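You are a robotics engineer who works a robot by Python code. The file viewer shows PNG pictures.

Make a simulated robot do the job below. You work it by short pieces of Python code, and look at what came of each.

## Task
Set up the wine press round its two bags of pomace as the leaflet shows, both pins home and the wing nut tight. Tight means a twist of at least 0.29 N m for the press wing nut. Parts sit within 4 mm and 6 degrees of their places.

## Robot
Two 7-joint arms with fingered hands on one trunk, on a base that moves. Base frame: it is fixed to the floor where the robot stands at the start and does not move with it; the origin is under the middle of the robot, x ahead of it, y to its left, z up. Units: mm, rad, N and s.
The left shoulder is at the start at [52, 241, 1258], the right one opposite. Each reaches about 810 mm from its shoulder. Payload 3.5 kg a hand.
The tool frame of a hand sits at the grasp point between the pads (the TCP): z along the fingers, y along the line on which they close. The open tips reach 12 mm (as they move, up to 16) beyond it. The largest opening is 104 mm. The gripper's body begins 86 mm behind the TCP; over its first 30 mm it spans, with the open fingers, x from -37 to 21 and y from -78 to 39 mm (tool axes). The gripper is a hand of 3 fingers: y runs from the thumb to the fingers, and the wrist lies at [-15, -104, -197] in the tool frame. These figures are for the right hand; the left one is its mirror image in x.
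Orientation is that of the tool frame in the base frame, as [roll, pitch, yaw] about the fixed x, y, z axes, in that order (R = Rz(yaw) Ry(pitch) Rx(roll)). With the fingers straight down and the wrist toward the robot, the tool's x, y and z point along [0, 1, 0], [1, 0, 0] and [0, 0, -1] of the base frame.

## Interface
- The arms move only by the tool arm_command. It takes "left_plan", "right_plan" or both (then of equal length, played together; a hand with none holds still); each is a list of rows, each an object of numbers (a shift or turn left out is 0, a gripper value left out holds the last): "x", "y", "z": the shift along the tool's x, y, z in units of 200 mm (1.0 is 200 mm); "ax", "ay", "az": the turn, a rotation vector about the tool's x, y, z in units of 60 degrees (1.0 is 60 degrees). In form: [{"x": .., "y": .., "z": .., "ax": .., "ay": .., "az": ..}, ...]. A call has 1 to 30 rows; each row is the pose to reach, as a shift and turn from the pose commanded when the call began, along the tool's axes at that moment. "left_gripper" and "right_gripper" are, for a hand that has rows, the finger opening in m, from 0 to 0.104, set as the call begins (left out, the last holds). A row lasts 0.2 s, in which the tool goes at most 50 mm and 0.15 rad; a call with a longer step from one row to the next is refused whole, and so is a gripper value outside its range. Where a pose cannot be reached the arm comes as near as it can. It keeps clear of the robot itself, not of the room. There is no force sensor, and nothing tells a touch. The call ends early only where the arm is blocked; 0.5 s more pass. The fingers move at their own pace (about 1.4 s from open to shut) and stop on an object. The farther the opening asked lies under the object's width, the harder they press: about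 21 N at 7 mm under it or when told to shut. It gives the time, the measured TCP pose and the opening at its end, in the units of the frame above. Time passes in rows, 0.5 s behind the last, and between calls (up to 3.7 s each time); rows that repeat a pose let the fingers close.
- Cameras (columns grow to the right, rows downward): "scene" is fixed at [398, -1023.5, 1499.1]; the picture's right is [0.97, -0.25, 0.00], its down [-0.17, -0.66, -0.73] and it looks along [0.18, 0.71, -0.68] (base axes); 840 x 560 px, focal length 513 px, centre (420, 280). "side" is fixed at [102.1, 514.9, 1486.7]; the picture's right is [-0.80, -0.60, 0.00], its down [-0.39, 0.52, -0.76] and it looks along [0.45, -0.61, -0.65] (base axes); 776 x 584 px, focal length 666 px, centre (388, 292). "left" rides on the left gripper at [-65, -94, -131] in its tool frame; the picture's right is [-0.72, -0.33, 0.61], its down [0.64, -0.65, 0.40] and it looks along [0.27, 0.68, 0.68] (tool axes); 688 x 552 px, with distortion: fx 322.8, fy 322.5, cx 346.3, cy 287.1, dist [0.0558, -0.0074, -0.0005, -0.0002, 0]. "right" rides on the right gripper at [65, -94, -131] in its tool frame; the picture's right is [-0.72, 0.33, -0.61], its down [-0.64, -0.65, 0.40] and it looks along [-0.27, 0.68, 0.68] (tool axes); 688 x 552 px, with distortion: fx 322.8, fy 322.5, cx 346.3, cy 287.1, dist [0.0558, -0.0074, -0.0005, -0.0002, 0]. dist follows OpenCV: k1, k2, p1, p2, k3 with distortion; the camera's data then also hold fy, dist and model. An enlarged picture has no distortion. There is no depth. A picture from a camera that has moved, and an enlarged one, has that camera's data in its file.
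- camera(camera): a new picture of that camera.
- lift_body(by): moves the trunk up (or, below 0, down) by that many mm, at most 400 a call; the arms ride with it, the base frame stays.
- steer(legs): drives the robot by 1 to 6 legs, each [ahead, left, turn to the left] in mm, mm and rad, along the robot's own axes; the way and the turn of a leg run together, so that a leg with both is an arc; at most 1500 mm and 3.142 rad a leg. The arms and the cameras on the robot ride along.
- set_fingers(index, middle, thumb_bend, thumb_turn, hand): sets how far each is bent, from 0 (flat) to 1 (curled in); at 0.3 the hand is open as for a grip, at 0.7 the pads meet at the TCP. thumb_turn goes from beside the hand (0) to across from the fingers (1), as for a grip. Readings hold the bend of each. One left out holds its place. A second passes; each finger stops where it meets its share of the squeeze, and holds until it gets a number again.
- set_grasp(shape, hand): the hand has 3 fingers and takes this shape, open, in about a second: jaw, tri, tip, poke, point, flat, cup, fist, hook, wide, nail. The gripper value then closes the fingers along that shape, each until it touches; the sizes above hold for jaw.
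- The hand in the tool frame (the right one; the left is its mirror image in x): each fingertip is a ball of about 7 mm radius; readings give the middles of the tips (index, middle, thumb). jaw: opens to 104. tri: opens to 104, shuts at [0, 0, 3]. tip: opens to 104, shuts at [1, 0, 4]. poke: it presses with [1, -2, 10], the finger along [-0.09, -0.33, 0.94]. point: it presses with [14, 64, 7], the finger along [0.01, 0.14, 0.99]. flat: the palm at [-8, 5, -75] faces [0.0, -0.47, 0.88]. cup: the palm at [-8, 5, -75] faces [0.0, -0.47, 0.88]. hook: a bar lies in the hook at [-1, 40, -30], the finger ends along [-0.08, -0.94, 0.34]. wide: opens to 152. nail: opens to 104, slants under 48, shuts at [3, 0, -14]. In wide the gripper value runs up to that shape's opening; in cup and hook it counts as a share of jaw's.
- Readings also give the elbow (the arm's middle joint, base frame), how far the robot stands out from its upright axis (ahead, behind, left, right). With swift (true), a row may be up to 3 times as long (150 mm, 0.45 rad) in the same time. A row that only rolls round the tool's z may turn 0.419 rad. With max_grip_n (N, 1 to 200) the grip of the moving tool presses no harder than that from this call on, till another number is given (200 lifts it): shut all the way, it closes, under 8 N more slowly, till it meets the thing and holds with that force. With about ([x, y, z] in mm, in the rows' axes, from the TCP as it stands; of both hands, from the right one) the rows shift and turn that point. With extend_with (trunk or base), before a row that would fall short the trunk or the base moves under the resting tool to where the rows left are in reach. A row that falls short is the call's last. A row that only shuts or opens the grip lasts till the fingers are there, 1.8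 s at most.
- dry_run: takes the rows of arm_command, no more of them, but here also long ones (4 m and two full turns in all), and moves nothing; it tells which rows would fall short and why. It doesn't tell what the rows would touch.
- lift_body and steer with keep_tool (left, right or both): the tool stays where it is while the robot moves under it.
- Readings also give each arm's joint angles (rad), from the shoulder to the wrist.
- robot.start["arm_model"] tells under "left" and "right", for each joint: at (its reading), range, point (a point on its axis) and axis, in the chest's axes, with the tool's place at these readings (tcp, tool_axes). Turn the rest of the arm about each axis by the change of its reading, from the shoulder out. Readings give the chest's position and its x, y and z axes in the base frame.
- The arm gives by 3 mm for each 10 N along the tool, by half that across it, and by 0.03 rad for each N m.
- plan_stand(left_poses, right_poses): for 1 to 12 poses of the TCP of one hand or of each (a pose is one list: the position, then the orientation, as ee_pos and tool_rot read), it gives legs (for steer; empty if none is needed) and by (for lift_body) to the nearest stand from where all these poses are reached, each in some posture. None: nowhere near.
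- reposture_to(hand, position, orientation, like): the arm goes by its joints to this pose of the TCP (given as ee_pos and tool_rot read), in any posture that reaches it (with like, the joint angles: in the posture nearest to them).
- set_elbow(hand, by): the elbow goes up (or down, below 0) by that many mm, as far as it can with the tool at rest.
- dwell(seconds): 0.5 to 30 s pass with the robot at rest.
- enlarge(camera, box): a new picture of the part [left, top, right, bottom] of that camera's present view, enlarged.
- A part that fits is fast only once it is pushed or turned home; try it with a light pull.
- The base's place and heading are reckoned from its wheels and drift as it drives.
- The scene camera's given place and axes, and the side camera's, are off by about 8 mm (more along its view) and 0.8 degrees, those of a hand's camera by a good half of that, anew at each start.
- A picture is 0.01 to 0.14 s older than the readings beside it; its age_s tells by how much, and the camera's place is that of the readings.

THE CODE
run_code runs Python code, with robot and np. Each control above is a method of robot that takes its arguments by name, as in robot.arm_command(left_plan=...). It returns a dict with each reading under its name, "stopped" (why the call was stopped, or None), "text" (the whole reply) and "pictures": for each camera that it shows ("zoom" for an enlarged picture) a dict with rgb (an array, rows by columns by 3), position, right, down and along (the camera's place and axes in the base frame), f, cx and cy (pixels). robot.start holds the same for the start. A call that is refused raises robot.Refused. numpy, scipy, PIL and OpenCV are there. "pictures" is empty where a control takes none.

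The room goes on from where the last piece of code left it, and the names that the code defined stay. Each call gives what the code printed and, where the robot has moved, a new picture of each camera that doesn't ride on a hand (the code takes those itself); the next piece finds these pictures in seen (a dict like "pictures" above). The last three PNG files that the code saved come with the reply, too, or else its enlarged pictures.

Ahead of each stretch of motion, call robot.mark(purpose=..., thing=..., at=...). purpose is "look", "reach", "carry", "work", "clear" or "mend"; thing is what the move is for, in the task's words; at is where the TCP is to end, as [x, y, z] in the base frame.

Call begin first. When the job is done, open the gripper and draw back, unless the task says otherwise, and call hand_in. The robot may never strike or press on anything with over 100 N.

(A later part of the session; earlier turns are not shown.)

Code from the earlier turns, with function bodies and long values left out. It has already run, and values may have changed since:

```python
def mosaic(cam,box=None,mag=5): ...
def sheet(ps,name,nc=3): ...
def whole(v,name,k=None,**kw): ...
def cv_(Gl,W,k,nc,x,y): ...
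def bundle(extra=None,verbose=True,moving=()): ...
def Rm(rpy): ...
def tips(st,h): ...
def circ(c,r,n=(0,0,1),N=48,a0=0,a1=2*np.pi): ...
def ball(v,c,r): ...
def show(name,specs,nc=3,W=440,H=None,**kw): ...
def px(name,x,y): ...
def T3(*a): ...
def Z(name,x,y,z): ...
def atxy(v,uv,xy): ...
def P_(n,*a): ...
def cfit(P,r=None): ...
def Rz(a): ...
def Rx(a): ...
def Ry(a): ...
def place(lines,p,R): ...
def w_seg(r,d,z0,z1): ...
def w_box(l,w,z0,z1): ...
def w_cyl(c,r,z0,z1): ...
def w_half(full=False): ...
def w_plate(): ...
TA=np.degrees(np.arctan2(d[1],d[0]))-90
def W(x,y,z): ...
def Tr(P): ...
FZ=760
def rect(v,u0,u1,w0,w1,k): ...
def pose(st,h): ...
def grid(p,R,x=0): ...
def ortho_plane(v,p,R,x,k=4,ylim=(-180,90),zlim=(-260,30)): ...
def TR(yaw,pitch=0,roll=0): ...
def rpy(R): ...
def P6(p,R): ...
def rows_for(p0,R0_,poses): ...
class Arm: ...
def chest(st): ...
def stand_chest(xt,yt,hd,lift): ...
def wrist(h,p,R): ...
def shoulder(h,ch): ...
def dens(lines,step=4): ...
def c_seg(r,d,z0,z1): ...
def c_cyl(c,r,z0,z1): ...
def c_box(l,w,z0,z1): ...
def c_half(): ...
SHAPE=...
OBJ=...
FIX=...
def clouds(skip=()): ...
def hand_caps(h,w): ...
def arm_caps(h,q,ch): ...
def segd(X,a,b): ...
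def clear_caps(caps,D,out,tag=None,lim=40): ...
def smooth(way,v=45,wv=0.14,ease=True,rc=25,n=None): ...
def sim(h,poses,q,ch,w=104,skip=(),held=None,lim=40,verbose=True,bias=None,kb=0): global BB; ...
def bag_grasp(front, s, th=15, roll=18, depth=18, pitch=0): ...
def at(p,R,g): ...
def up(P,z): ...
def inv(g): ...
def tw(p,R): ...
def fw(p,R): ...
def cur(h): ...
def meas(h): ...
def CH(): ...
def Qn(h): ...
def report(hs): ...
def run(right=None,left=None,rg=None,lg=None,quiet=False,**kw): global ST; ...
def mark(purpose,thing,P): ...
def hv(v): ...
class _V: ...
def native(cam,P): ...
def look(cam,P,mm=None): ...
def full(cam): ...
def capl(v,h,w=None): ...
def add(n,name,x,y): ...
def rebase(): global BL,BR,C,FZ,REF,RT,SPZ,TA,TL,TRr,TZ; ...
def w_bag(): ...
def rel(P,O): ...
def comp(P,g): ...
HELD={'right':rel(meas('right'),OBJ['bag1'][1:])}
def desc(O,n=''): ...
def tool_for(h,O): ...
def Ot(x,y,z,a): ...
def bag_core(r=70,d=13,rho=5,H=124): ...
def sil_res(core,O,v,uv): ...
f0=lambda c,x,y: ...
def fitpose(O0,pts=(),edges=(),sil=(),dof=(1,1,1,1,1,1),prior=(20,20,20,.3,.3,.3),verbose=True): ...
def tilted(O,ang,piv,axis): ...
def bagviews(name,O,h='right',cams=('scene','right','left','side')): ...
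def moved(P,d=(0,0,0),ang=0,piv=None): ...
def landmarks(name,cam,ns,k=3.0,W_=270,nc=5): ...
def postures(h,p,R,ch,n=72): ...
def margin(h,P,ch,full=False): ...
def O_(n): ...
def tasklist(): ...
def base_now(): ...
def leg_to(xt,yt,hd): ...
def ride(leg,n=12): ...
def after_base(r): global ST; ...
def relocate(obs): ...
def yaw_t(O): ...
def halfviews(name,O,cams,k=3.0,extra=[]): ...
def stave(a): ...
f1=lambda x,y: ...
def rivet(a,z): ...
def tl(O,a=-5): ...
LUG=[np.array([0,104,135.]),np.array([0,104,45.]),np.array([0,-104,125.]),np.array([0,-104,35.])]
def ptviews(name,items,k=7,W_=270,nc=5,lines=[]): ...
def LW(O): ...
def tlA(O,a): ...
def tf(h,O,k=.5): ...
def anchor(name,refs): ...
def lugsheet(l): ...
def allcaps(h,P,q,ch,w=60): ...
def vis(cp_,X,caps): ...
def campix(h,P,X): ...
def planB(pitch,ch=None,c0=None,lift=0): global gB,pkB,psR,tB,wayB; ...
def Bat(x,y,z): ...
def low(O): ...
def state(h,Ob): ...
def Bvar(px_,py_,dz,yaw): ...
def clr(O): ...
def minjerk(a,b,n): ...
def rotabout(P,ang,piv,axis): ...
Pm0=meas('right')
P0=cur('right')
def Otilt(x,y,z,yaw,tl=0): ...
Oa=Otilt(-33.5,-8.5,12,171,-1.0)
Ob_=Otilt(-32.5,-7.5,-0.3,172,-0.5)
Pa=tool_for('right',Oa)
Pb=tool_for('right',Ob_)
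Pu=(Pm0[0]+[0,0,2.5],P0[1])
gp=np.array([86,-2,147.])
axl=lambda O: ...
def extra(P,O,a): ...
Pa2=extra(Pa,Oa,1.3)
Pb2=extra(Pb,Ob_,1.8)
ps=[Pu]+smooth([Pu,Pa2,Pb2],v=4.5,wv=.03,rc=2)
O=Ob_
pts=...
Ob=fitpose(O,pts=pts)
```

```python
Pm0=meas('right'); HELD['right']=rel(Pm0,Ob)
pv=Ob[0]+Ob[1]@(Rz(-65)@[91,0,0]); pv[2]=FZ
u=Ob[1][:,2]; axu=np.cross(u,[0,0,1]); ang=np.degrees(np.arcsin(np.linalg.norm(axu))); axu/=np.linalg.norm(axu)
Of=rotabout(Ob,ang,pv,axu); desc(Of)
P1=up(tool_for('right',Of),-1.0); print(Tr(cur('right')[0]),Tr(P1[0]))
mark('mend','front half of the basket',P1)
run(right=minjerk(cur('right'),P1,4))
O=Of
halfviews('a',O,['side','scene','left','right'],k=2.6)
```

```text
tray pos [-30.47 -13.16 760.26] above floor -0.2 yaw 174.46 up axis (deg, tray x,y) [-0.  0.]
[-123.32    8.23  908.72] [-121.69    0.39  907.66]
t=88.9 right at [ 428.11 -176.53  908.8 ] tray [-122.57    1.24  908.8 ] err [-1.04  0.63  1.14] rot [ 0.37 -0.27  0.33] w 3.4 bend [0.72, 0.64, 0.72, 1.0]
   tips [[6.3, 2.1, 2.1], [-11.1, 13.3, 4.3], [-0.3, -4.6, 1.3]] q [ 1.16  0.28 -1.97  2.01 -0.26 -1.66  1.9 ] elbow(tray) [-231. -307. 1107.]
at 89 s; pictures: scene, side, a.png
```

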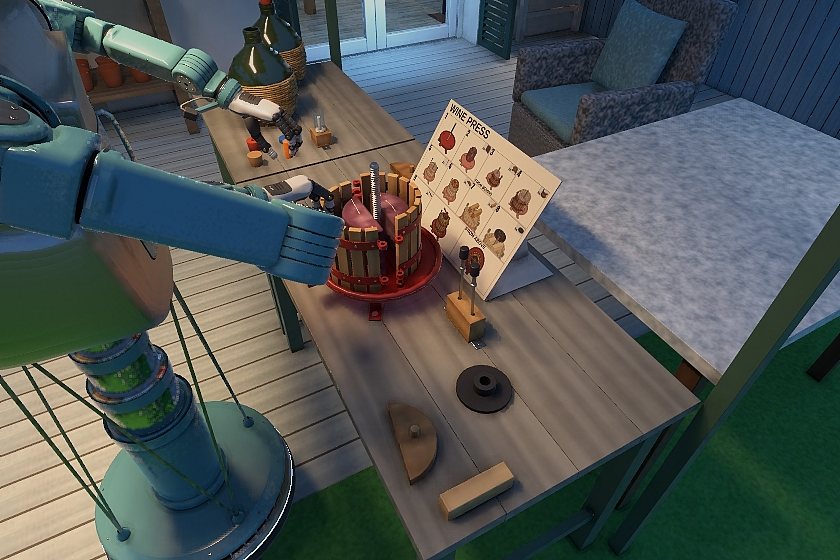

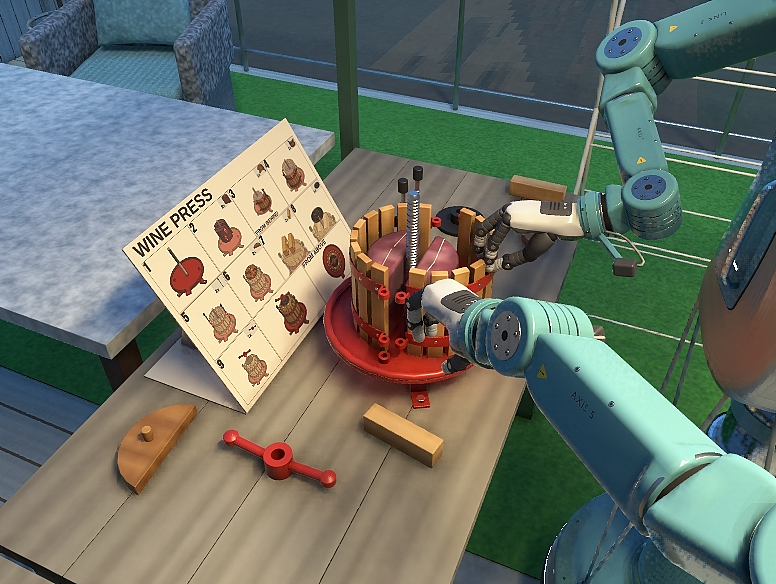

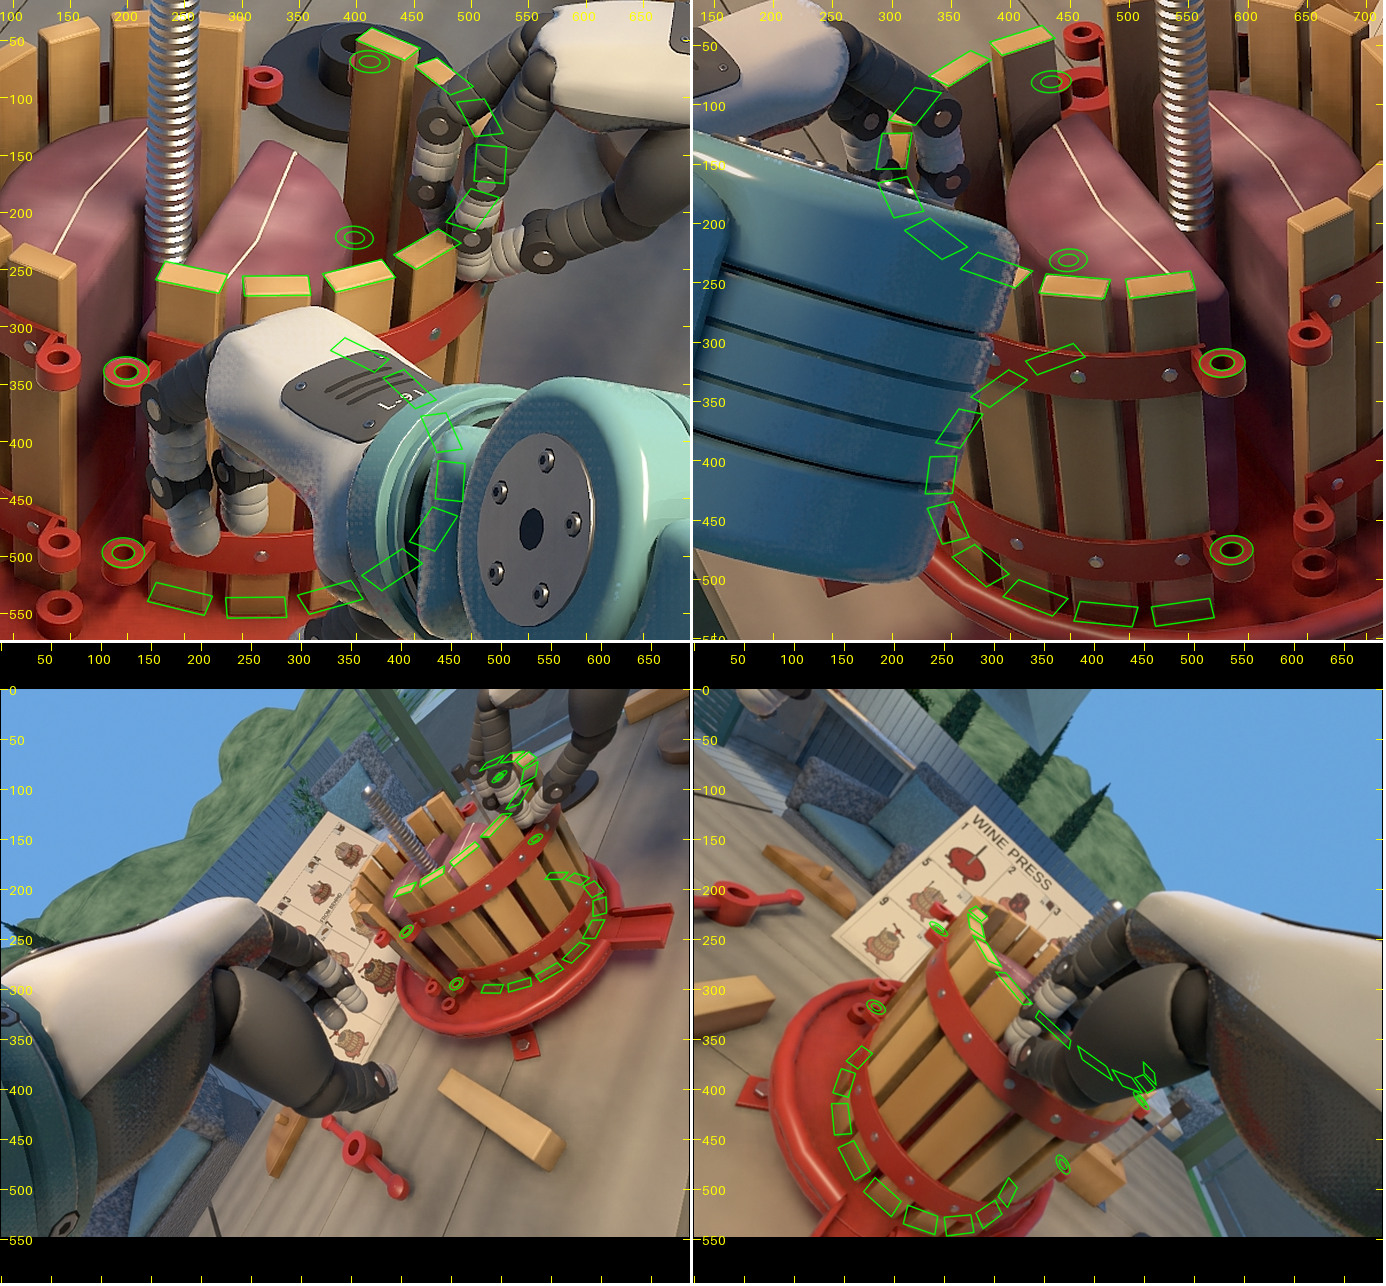

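```python
OBJ['halfB']=(OBJ['halfB'][0],*Of)
P1=up(meas('right'),0.5); P1=(P1[0],cur('right')[1])
mark('clear','front half of the basket',P1)
run(right=[P1,P1],rg=36)
state('right',Of)
halfviews('a',Of,['side','scene','left','right'],k=2.6)
```

```text
t=89.8 right at [ 428.61 -176.43  909.4 ] tray [-122.06    1.22  909.4 ] err [0.5 0.1 0.1] rot [ 0.4  -0.2   0.05] w 18.3 bend [0.68, 0.55, 0.64, 1.0]
   tips [[6.8, 10.6, 3.0], [-10.8, 25.2, 6.1], [-1.1, -12.7, 2.5]] q [ 1.15  0.27 -1.97  2.02 -0.26 -1.67  1.89] elbow(tray) [-231. -306. 1102.]
tips in part frame [array([ 83.9, -14.6, 152.2]), array([ 65.7,  -0.9, 156.1]), array([101.8,  -2.4, 140.5])]
up in own heading [ 0. -0.]
at 91 s; pictures: scene, side, a.png
```

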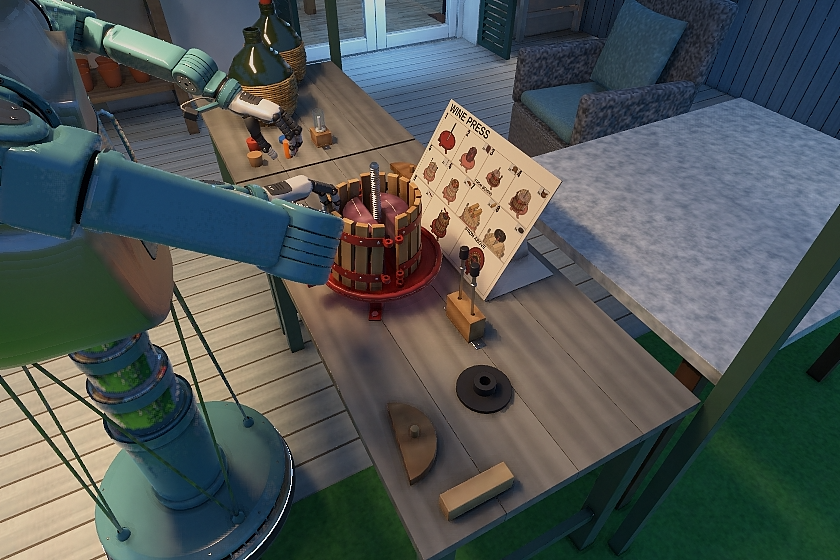

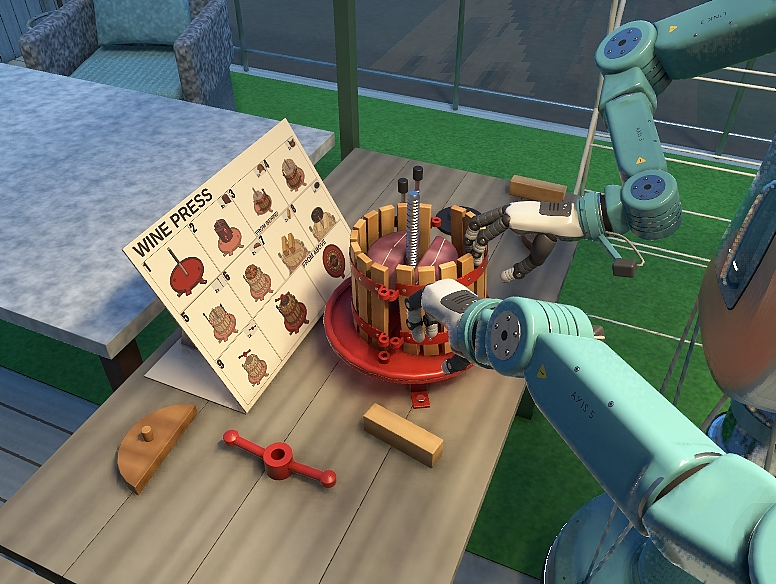

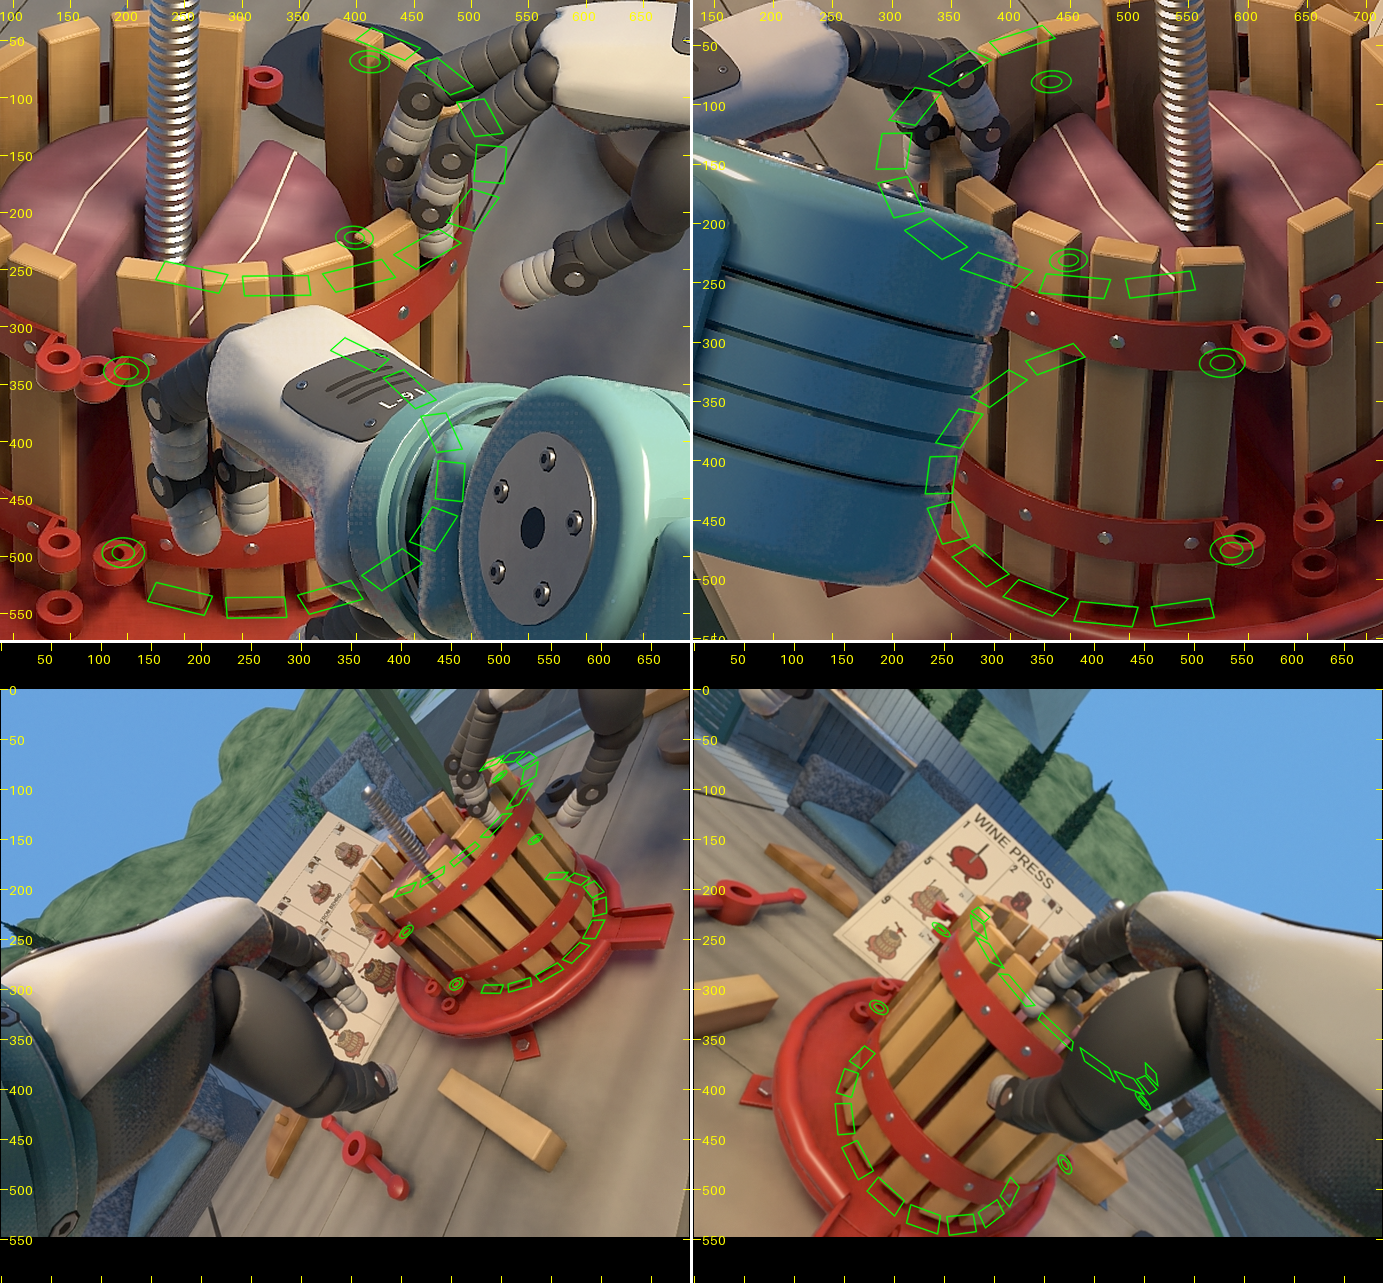

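```python
pts=[(rivet(a,z),*px('a',x,y)) for a,z,x,y in [(-80,125,149,359),(-20,125,403,312),(0,125,453,267),(-60,35,251,548),(80,125,1208,349),(60,125,1117,341),(40,125,1032,317),(80,35,1191,543),(60,35,1104,538),(40,35,1026,514),(20,35,962,477),(-20,125,986,1010),(0,125,1026,1051),(-40,125,958,973),(0,35,926,1157),(20,35,969,1186)]]+[(LUG[2],*px('a',95,369)),(LUG[3],*px('a',116,553)),(LUG[0],*px('a',1263,338))]
Ob=fitpose(Of,pts=pts); print('low',low(Ob)); print(clr(Ob)); print([Tr(l).round(1) for l in LW(Ob)])
r=robot.dwell(seconds=0.5); ST=r; report(['right']); state('right',Ob)
c=Ob[0]+Ob[1]@[85,-14,150]
show('b',[(look('side',c,80),c,7),(look('scene',c,80),c,7),(look('left',c,80),c,7),(look('right',c,80),c,7)],nc=2,W=640,H=560,gain=1.5,lines=place(w_half(),*Ob))
```

```text
fit res [-0.1 -0.4 -0.8 -3.3 -1.7 -3.9  1.9 -0.7 -0.6 -0.4 -0.7  1.  -0.8  1.7  0.6 -0.5  0.8  0.2 -0.1  1.   0.1  1.1 -0.5 -0.2  0.2 -0.2 -1.  -0.3 -0.4  0.4 -0.1
 -0.8 -0.6 -0.2  0.7  0.8 -0.  -0.1] sd [0.13 0.15 0.13] [0.11 0.12 0.12]
 tray pos [-30.93 -11.07 762.35] above floor 1.9 yaw 175.77 up axis (deg, tray x,y) [6.53 0.37]
low 0.9997527223367797
{'bag1': np.float64(0.8981956790360911), 'bag2': np.float64(25.039915171981164), 'halfA': np.float64(1.2417801500568126), 'spindle': np.float64(inf), 'tray': np.float64(4.638647186032167), 'sock': np.float64(16.69440883747838)}
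[array([ -23. , -113.9,  898. ]), array([ -33.3, -114.5,  808.6]), array([ -9.2,  93.5, 885. ]), array([-19.4,  92.9, 795.6])]
t=91.6 right at [ 427.51 -174.83  906.8 ] tray [-122.77    3.03  906.8 ] err [-0.6  1.7 -2.5] rot [0.22 0.1  0.52] w 37.9 bend [0.6, 0.5, 0.56, 1.0]
   tips [[6.1, 20.2, 3.5], [-11.9, 32.0, 4.9], [-0.3, -26.7, 3.0]] q [ 1.15  0.27 -1.97  2.01 -0.25 -1.66  1.89] elbow(tray) [-231. -306. 1102.]
tips in part frame [array([ 92. , -15.3, 142.5]), array([ 77.6,  -0.1, 147.8]), array([127.6,  -0.9, 114.9])]
up in own heading [-6.49 -0.85]
at 92 s; pictures: scene, side, b.png
```

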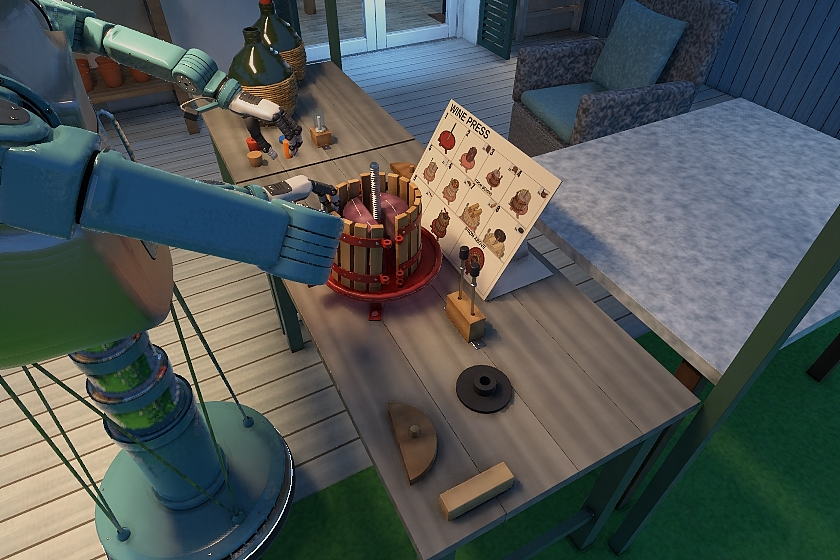

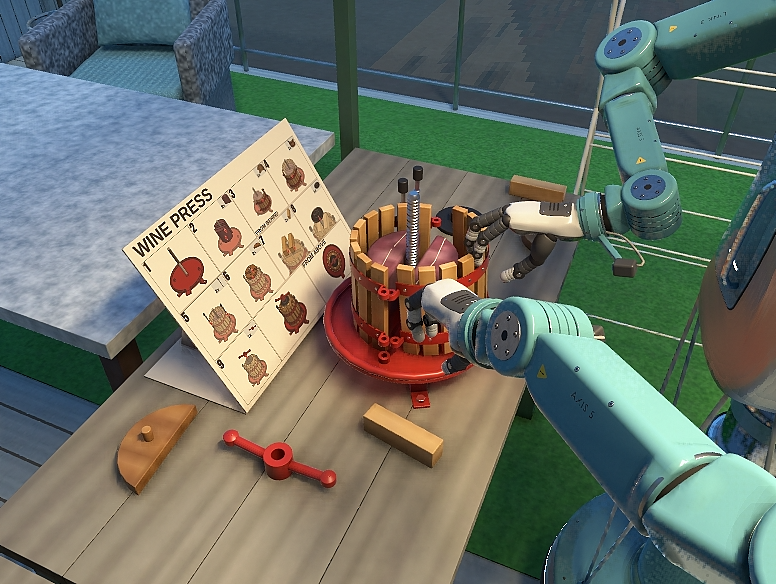

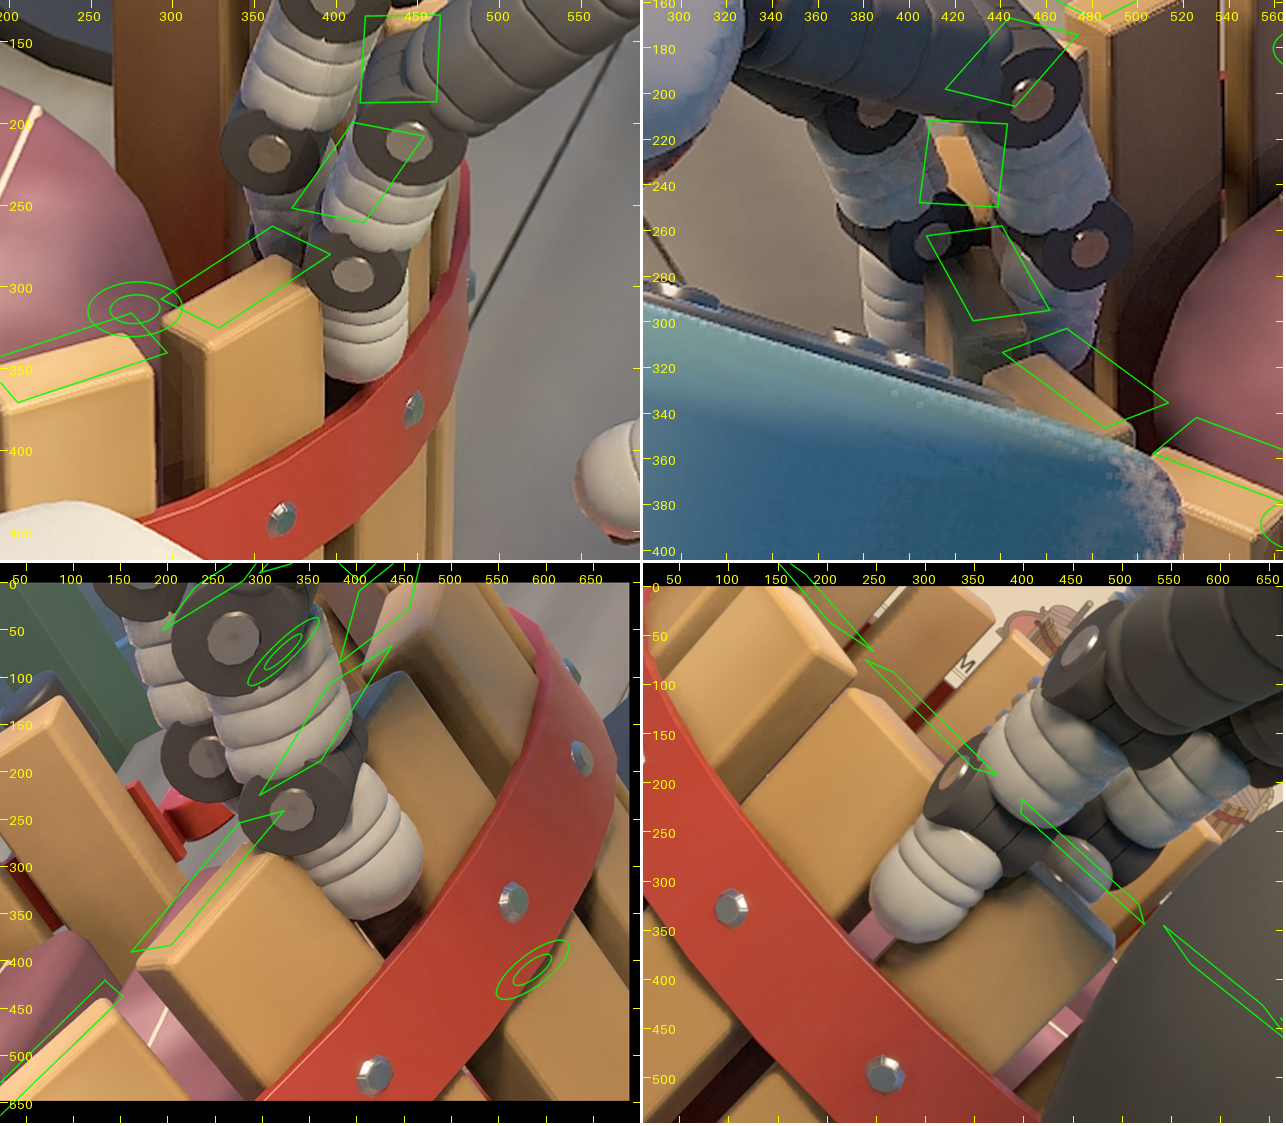

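```python
mark('mend','front half of the basket',cur('right'))
r=robot.set_fingers(index=0.78,middle=0.45,hand='right'); ST=r; report(['right']); state('right',Of)
c=Of[0]+Of[1]@[85,-14,150]
show('b',[(look('side',c,80),c,7),(look('scene',c,80),c,7),(look('left',c,80),c,7),(look('right',c,80),c,7)],nc=2,W=640,H=560,gain=1.5,lines=place(w_half(),*Of))
halfviews('a',Of,['side','scene','left','right'],k=2.6)
```

```text
t=92.9 right at [ 428.31 -176.43  908.1 ] tray [-122.35    1.29  908.1 ] err [ 0.2  0.1 -1.2] rot [-0.03 -0.18 -0.29] w 18.1 bend [0.7, 0.45, 0.56, 1.0]
   tips [[7.8, 6.9, 3.6], [-11.9, 39.2, 4.6], [-0.3, -26.7, 3.0]] q [ 1.15  0.27 -1.97  2.01 -0.25 -1.67  1.89] elbow(tray) [-229. -304. 1103.]
tips in part frame [array([ 87.2, -14.9, 148.5]), array([ 54.7,  -2.2, 163.1]), array([113.9,  -0.6, 131.9])]
up in own heading [ 0. -0.]
at 93 s; pictures: scene, side, b.png, a.png
```

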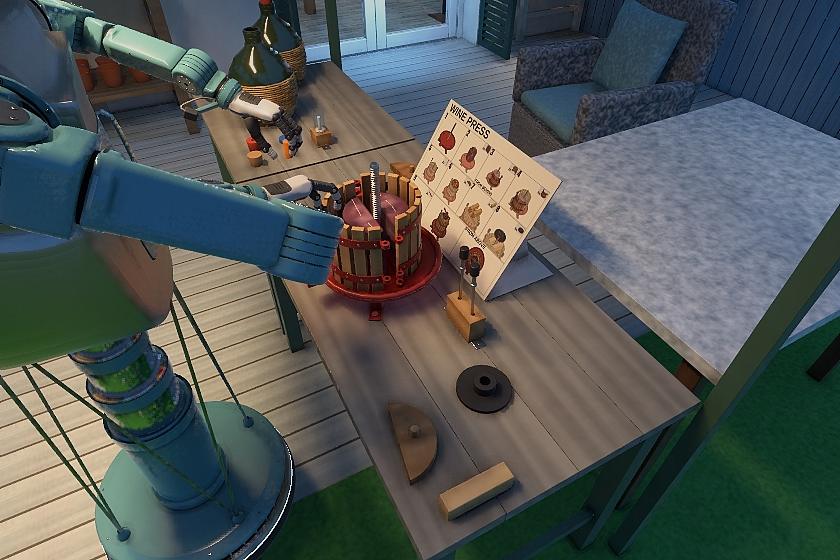

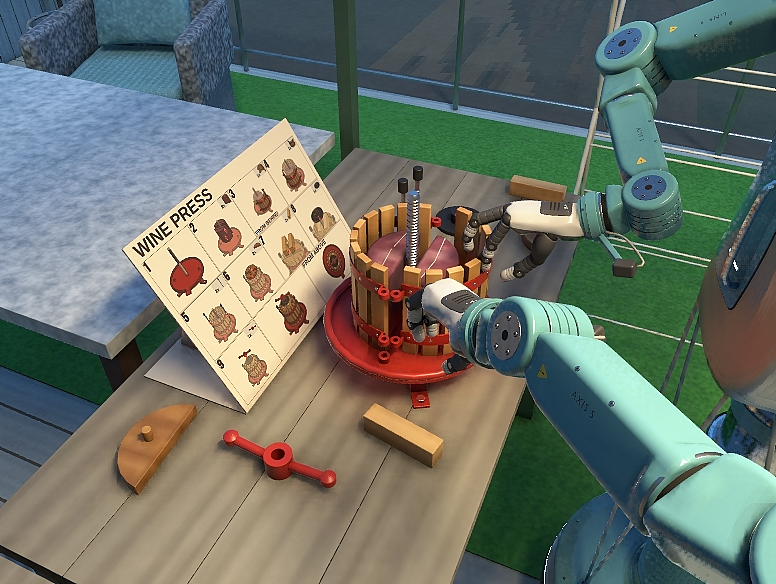

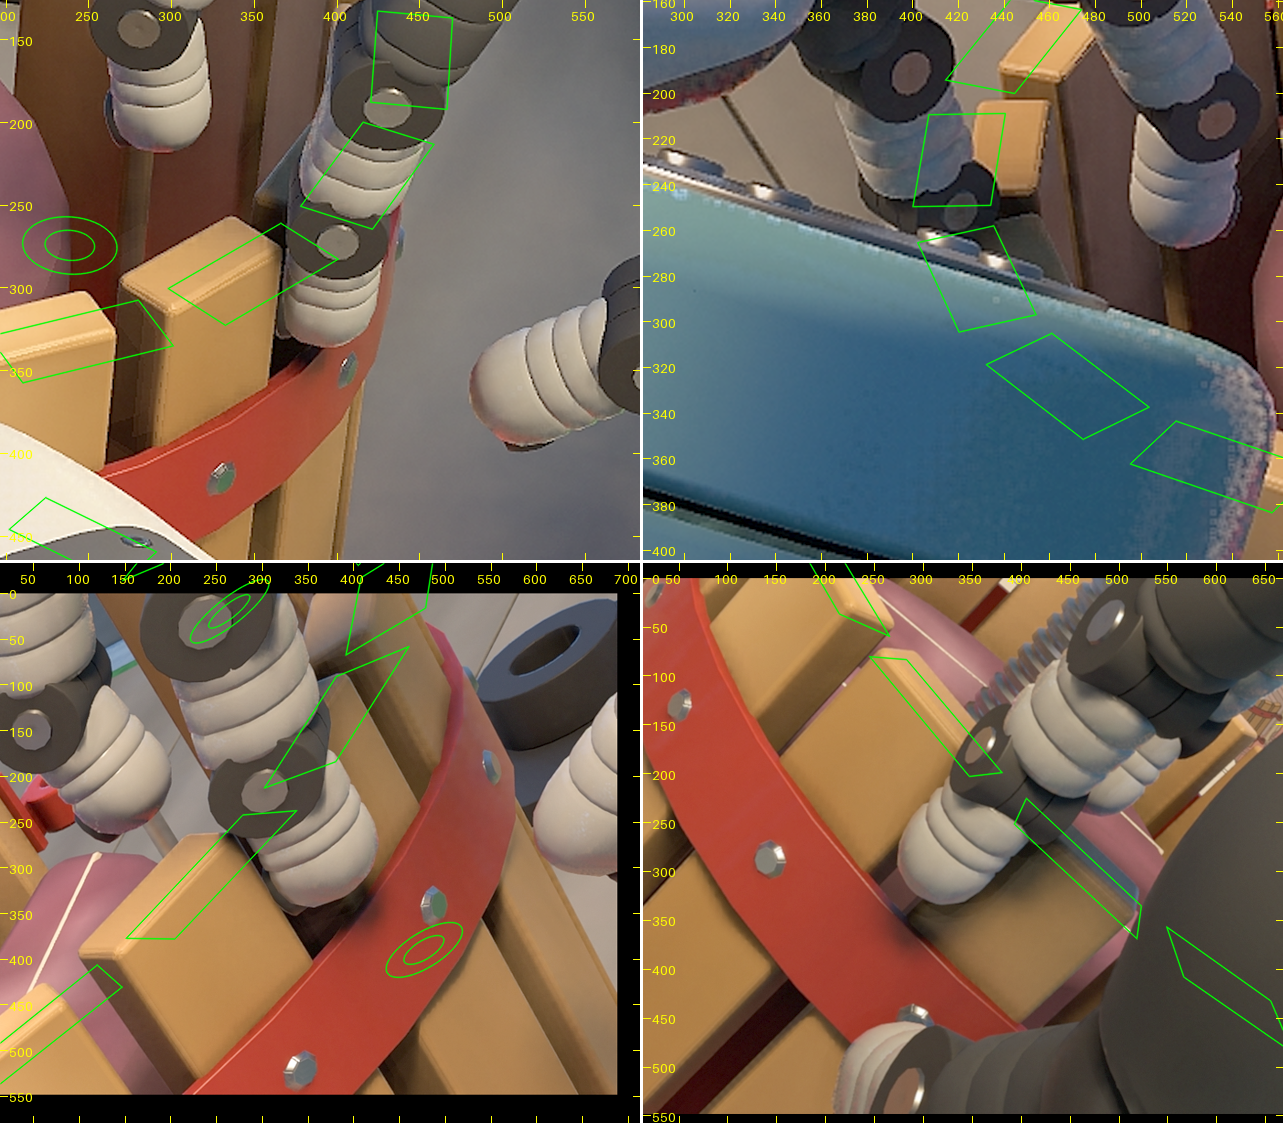

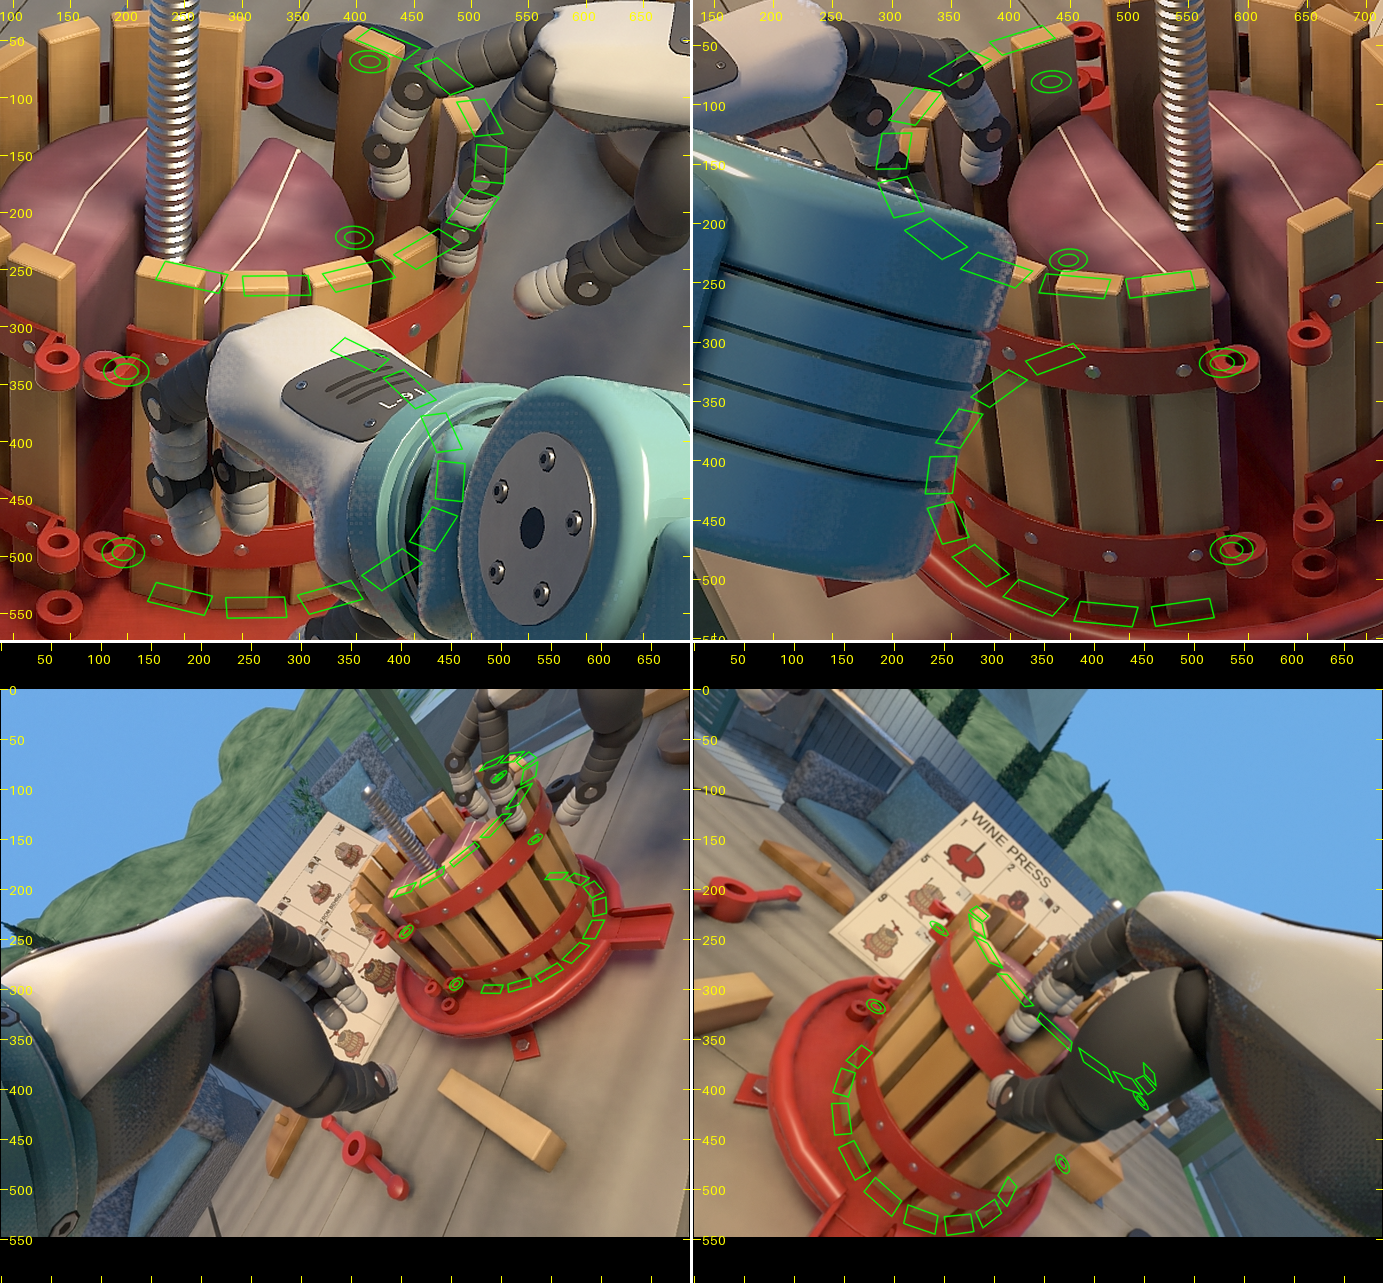

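```python
pts=[(rivet(a,z),*px('a',x,y)) for a,z,x,y in [(-80,125,161,358),(-20,125,415,329),(0,125,465,286),(-60,35,241,549),(80,125,1184,370),(60,125,1093,371),(80,35,1196,554),(60,35,1109,556),(40,35,1030,538),(-20,125,971,1028),(0,125,1012,1075),(-40,125,943,986),(0,35,914,1166),(20,35,955,1195),(-60,125,445,913),(-40,125,480,890),(-20,125,513,860),(-60,35,495,969),(-40,35,529,956),(-20,35,561,930)]]+[(LUG[2],*px('a',105,367)),(LUG[3],*px('a',103,548)),(LUG[0],*px('a',1237,361)),(LUG[1],*px('a',1243,548))]
Ob=fitpose(Of,pts=pts); print('low',low(Ob)); print(clr(Ob)); print([Tr(l).round(1) for l in LW(Ob)]); state('right',Ob)
OBJ['halfB']=(OBJ['halfB'][0],*Ot(*Tr(Ob[0])[:2],0,yaw_t(Ob)))
c=W(-20,0,FZ+120)
show('b',[(look('side',c,170),c,3.8),(look('scene',c,170),c,3.8)],nc=2,W=690,H=600,gain=1.4,lines=place(w_bag(),*O_('bag1'))+place(w_bag(),*O_('bag2'))+place(w_half(),*O_('halfA')))
```

```text
fit res [-0.   0.3 -0.3 -0.2 -0.3 -0.3  0.6  0.2  0.   0.2 -0.1  0.1 -0.5  0.9 -0.1  0.4 -0.   0.  -0.6 -0.3 -1.3 -1.8  1.5 -0.1 -0.4 -0.1  0.8 -0.9  1.2 -1.9  0.4
  0.   0.5  1.3  1.4  0.9  0.1 -1.2 -1.7  2.  -0.  -1.1  0.7 -1.3  0.1 -0.7  0.7 -0.3] sd [0.11 0.14 0.12] [0.1  0.1  0.09]
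 tray pos [-24.16 -14.78 759.97] above floor -0.5 yaw 173.60 up axis (deg, tray x,y) [0.36 0.2 ]
low -0.8241522415395366
{'bag1': np.float64(0.31330967756445827), 'bag2': np.float64(23.500094001458464), 'halfA': np.float64(2.6504546554956705), 'spindle': np.float64(59.05021359209098), 'tray': np.float64(7.684634315439134), 'sock': np.float64(15.380328801445902)}
[array([ -34.9, -117.7,  895.4]), array([ -35.5, -118. ,  805.4]), array([-11.8,  89. , 884.5]), array([-12.4,  88.7, 794.5])]
tips in part frame [array([ 94.7, -13.9, 148.3]), array([ 62.1,  -1.6, 163. ]), array([121.1,   0.8, 131.4])]
up in own heading [-0.34 -0.23]
at 93 s; pictures: b.png
```

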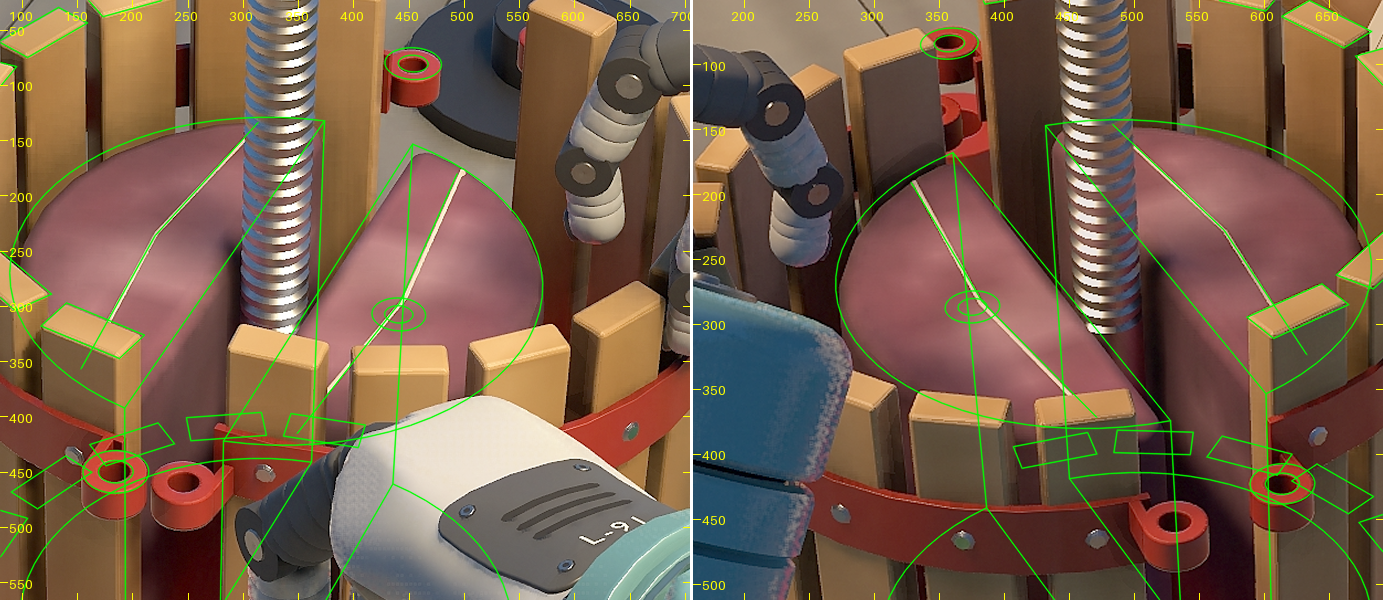

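```python
Ob=O_('halfB'); WP=14
def tipc(h,w): return [c for c in hand_caps(h,w) if c[0]=='tip'][0][2]
def pushpose(h,O,hd,pi,ro,ang=68,rr=100,hh=36,w=WP):
    s=1 if h=='right' else -1
    R=Rz(yaw_t(O)-180)@TR(TA+s*hd,pi,s*ro); X=O[0]+O[1]@(Rz(s*ang)@[rr,0,hh])
    return (X-R@tipc(h,w),R)
Ofin=Ot(0,0,0,180); res=[]
def handclr(h,P,O,w=WP):
    D={'B':SHAPE['half']@O[1].T+O[0],'tray':FIX['tray'],'sock':FIX['sock'],'A':SHAPE['half']@O_('halfA')[1].T+O_('halfA')[0]}
    caps=hand_caps(h,w); out={}
    for i,(n,a,b,r) in enumerate(caps):
        if i==2: continue
        for o,X in D.items():
            d=segd(X,P[0]+P[1]@a,P[0]+P[1]@b).min()-r
            if d<out.get(o,(99,))[0]: out[o]=(round(d,1),n+str(i))
    return out
for hd in (0,15,30):
  for pi in (10,20,30):
    for ro in (25,35,45):
        P=pushpose('right',Ofin,hd,pi,ro); Pl=pushpose('left',Ofin,hd,pi,ro)
        c=handclr('right',P,Ofin); cl=handclr('left',Pl,Ofin)
        sc=np.array([398,-1023.5,1499.1])
        mr,qr=margin('right',P,CH(),True); ml,ql=margin('left',Pl,CH(),True)
        print(hd,pi,ro,'m %.2f %.2f'%(mr,ml),{k:v for k,v in c.items() if v[0]<20},cl['B'])
```

```text
0 10 25 m 0.84 0.86 {'B': (np.float64(0.9), 'idx1'), 'tray': (np.float64(13.8), 'tip9'), 'A': (np.float64(13.2), 'mid4')} (np.float64(0.9), 'idx1')
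0 10 35 m 0.90 0.93 {'B': (np.float64(3.6), 'idx1'), 'tray': (np.float64(13.9), 'tip5'), 'A': (np.float64(12.4), 'mid4')} (np.float64(3.6), 'idx1')
0 10 45 m 0.98 1.02 {'B': (np.float64(5.8), 'idx1'), 'tray': (np.float64(13.9), 'tip5'), 'A': (np.float64(11.9), 'mid4')} (np.float64(5.8), 'idx1')
0 20 25 m 0.86 0.87 {'B': (np.float64(2.2), 'idx1'), 'tray': (np.float64(11.9), 'tip9'), 'A': (np.float64(16.4), 'mid4')} (np.float64(2.2), 'idx1')
0 20 35 m 0.91 0.93 {'B': (np.float64(4.9), 'idx1'), 'tray': (np.float64(12.8), 'tip9'), 'A': (np.float64(15.6), 'mid4')} (np.float64(4.9), 'idx1')
0 20 45 m 0.87 0.89 {'B': (np.float64(7.4), 'idx1'), 'tray': (np.float64(13.3), 'tip9'), 'A': (np.float64(15.1), 'mid4')} (np.float64(7.4), 'idx1')
0 30 25 m 0.89 0.92 {'B': (np.float64(4.1), 'idx1'), 'tray': (np.float64(10.5), 'tip9'), 'A': (np.float64(19.7), 'mid4')} (np.float64(4.1), 'idx1')
0 30 35 m 0.81 0.83 {'B': (np.float64(6.5), 'idx1'), 'tray': (np.float64(11.2), 'tip9'), 'A': (np.float64(18.8), 'mid4')} (np.float64(6.5), 'idx1')
0 30 45 m 0.64 0.66 {'B': (np.float64(8.7), 'tip9'), 'tray': (np.float64(11.7), 'tip9'), 'A': (np.float64(18.3), 'mid4')} (np.float64(8.7), 'tip9')
15 10 25 m 0.93 0.97 {'B': (np.float64(-1.5), 'idx1'), 'tray': (np.float64(11.6), 'tip9'), 'A': (np.float64(7.4), 'mid4')} (np.float64(-1.5), 'idx1')
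15 10 35 m 1.03 1.07 {'B': (np.float64(1.2), 'idx1'), 'tray': (np.float64(11.3), 'tip9'), 'A': (np.float64(5.7), 'mid4')} (np.float64(1.2), 'idx1')
15 10 45 m 1.01 0.96 {'B': (np.float64(3.2), 'idx1'), 'tray': (np.float64(11.3), 'tip9'), 'sock': (np.float64(19.2), 'mid4'), 'A': (np.float64(4.4), 'mid4')} (np.float64(3.2), 'idx1')
15 20 25 m 0.92 0.95 {'B': (np.float64(0.4), 'idx1'), 'tray': (np.float64(8.5), 'tip9'), 'A': (np.float64(10.6), 'mid4')} (np.float64(0.4), 'idx1')
15 20 35 m 1.00 1.04 {'B': (np.float64(2.8), 'idx1'), 'tray': (np.float64(9.1), 'tip9'), 'A': (np.float64(9.0), 'mid4')} (np.float64(2.8), 'idx1')
15 20 45 m 0.99 0.94 {'B': (np.float64(5.1), 'idx1'), 'tray': (np.float64(10.0), 'tip9'), 'A': (np.float64(8.2), 'mid4')} (np.float64(5.1), 'idx1')
15 30 25 m 0.95 0.97 {'B': (np.float64(2.8), 'idx1'), 'tray': (np.float64(6.8), 'tip9'), 'A': (np.float64(13.8), 'mid4')} (np.float64(2.8), 'idx1')
15 30 35 m 0.88 0.90 {'B': (np.float64(4.8), 'idx1'), 'tray': (np.float64(7.7), 'tip9'), 'A': (np.float64(12.3), 'mid4')} (np.float64(4.8), 'idx1')
15 30 45 m 0.75 0.77 {'B': (np.float64(7.1), 'idx1'), 'tray': (np.float64(8.6), 'tip9'), 'A': (np.float64(11.5), 'mid4')} (np.float64(7.1), 'idx1')
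30 10 25 m 1.05 1.03 {'B': (np.float64(-3.9), 'idx1'), 'tray': (np.float64(10.7), 'tip9'), 'A': (np.float64(2.9), 'mid4')} (np.float64(-3.9), 'idx1')
30 10 35 m 0.93 0.87 {'B': (np.float64(-5.1), 'mid4'), 'tray': (np.float64(10.2), 'tip9'), 'sock': (np.float64(19.3), 'tip5'), 'A': (np.float64(0.3), 'mid4')} (np.float64(-1.4), 'idx1')
30 10 45 m 0.76 0.68 {'B': (np.float64(-5.7), 'mid4'), 'tray': (np.float64(10.0), 'tip9'), 'sock': (np.float64(16.8), 'mid4'), 'A': (np.float64(-2.6), 'mid4')} (np.float64(-2.8), 'mid4')
30 20 25 m 1.06 1.06 {'B': (np.float64(-1.4), 'idx1'), 'tray': (np.float64(6.8), 'tip9'), 'A': (np.float64(5.8), 'mid4')} (np.float64(-1.4), 'idx1')
30 20 35 m 0.99 0.93 {'B': (np.float64(-0.2), 'mid4'), 'tray': (np.float64(7.1), 'tip9'), 'sock': (np.float64(19.9), 'tip5'), 'A': (np.float64(3.3), 'mid4')} (np.float64(0.5), 'idx1')
30 20 45 m 0.84 0.78 {'B': (np.float64(-0.2), 'mid4'), 'tray': (np.float64(7.5), 'tip9'), 'sock': (np.float64(18.2), 'tip5'), 'A': (np.float64(1.2), 'mid4')} (np.float64(1.1), 'mid4')
30 30 25 m 0.96 0.93 {'B': (np.float64(1.4), 'idx1'), 'tray': (np.float64(4.4), 'tip9'), 'A': (np.float64(8.7), 'mid4')} (np.float64(1.4), 'idx1')
30 30 35 m 0.83 0.84 {'B': (np.float64(2.9), 'idx1'), 'tray': (np.float64(5.1), 'tip9'), 'A': (np.float64(6.3), 'mid4')} (np.float64(2.9), 'idx1')
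30 30 45 m 0.78 0.76 {'B': (np.float64(4.3), 'mid4'), 'tray': (np.float64(6.2), 'tip9'), 'sock': (np.float64(19.1), 'tip5'), 'A': (np.float64(4.9), 'mid4')} (np.float64(4.7), 'mid4')
at 93 s; pictures: none, as the robot has not moved
```

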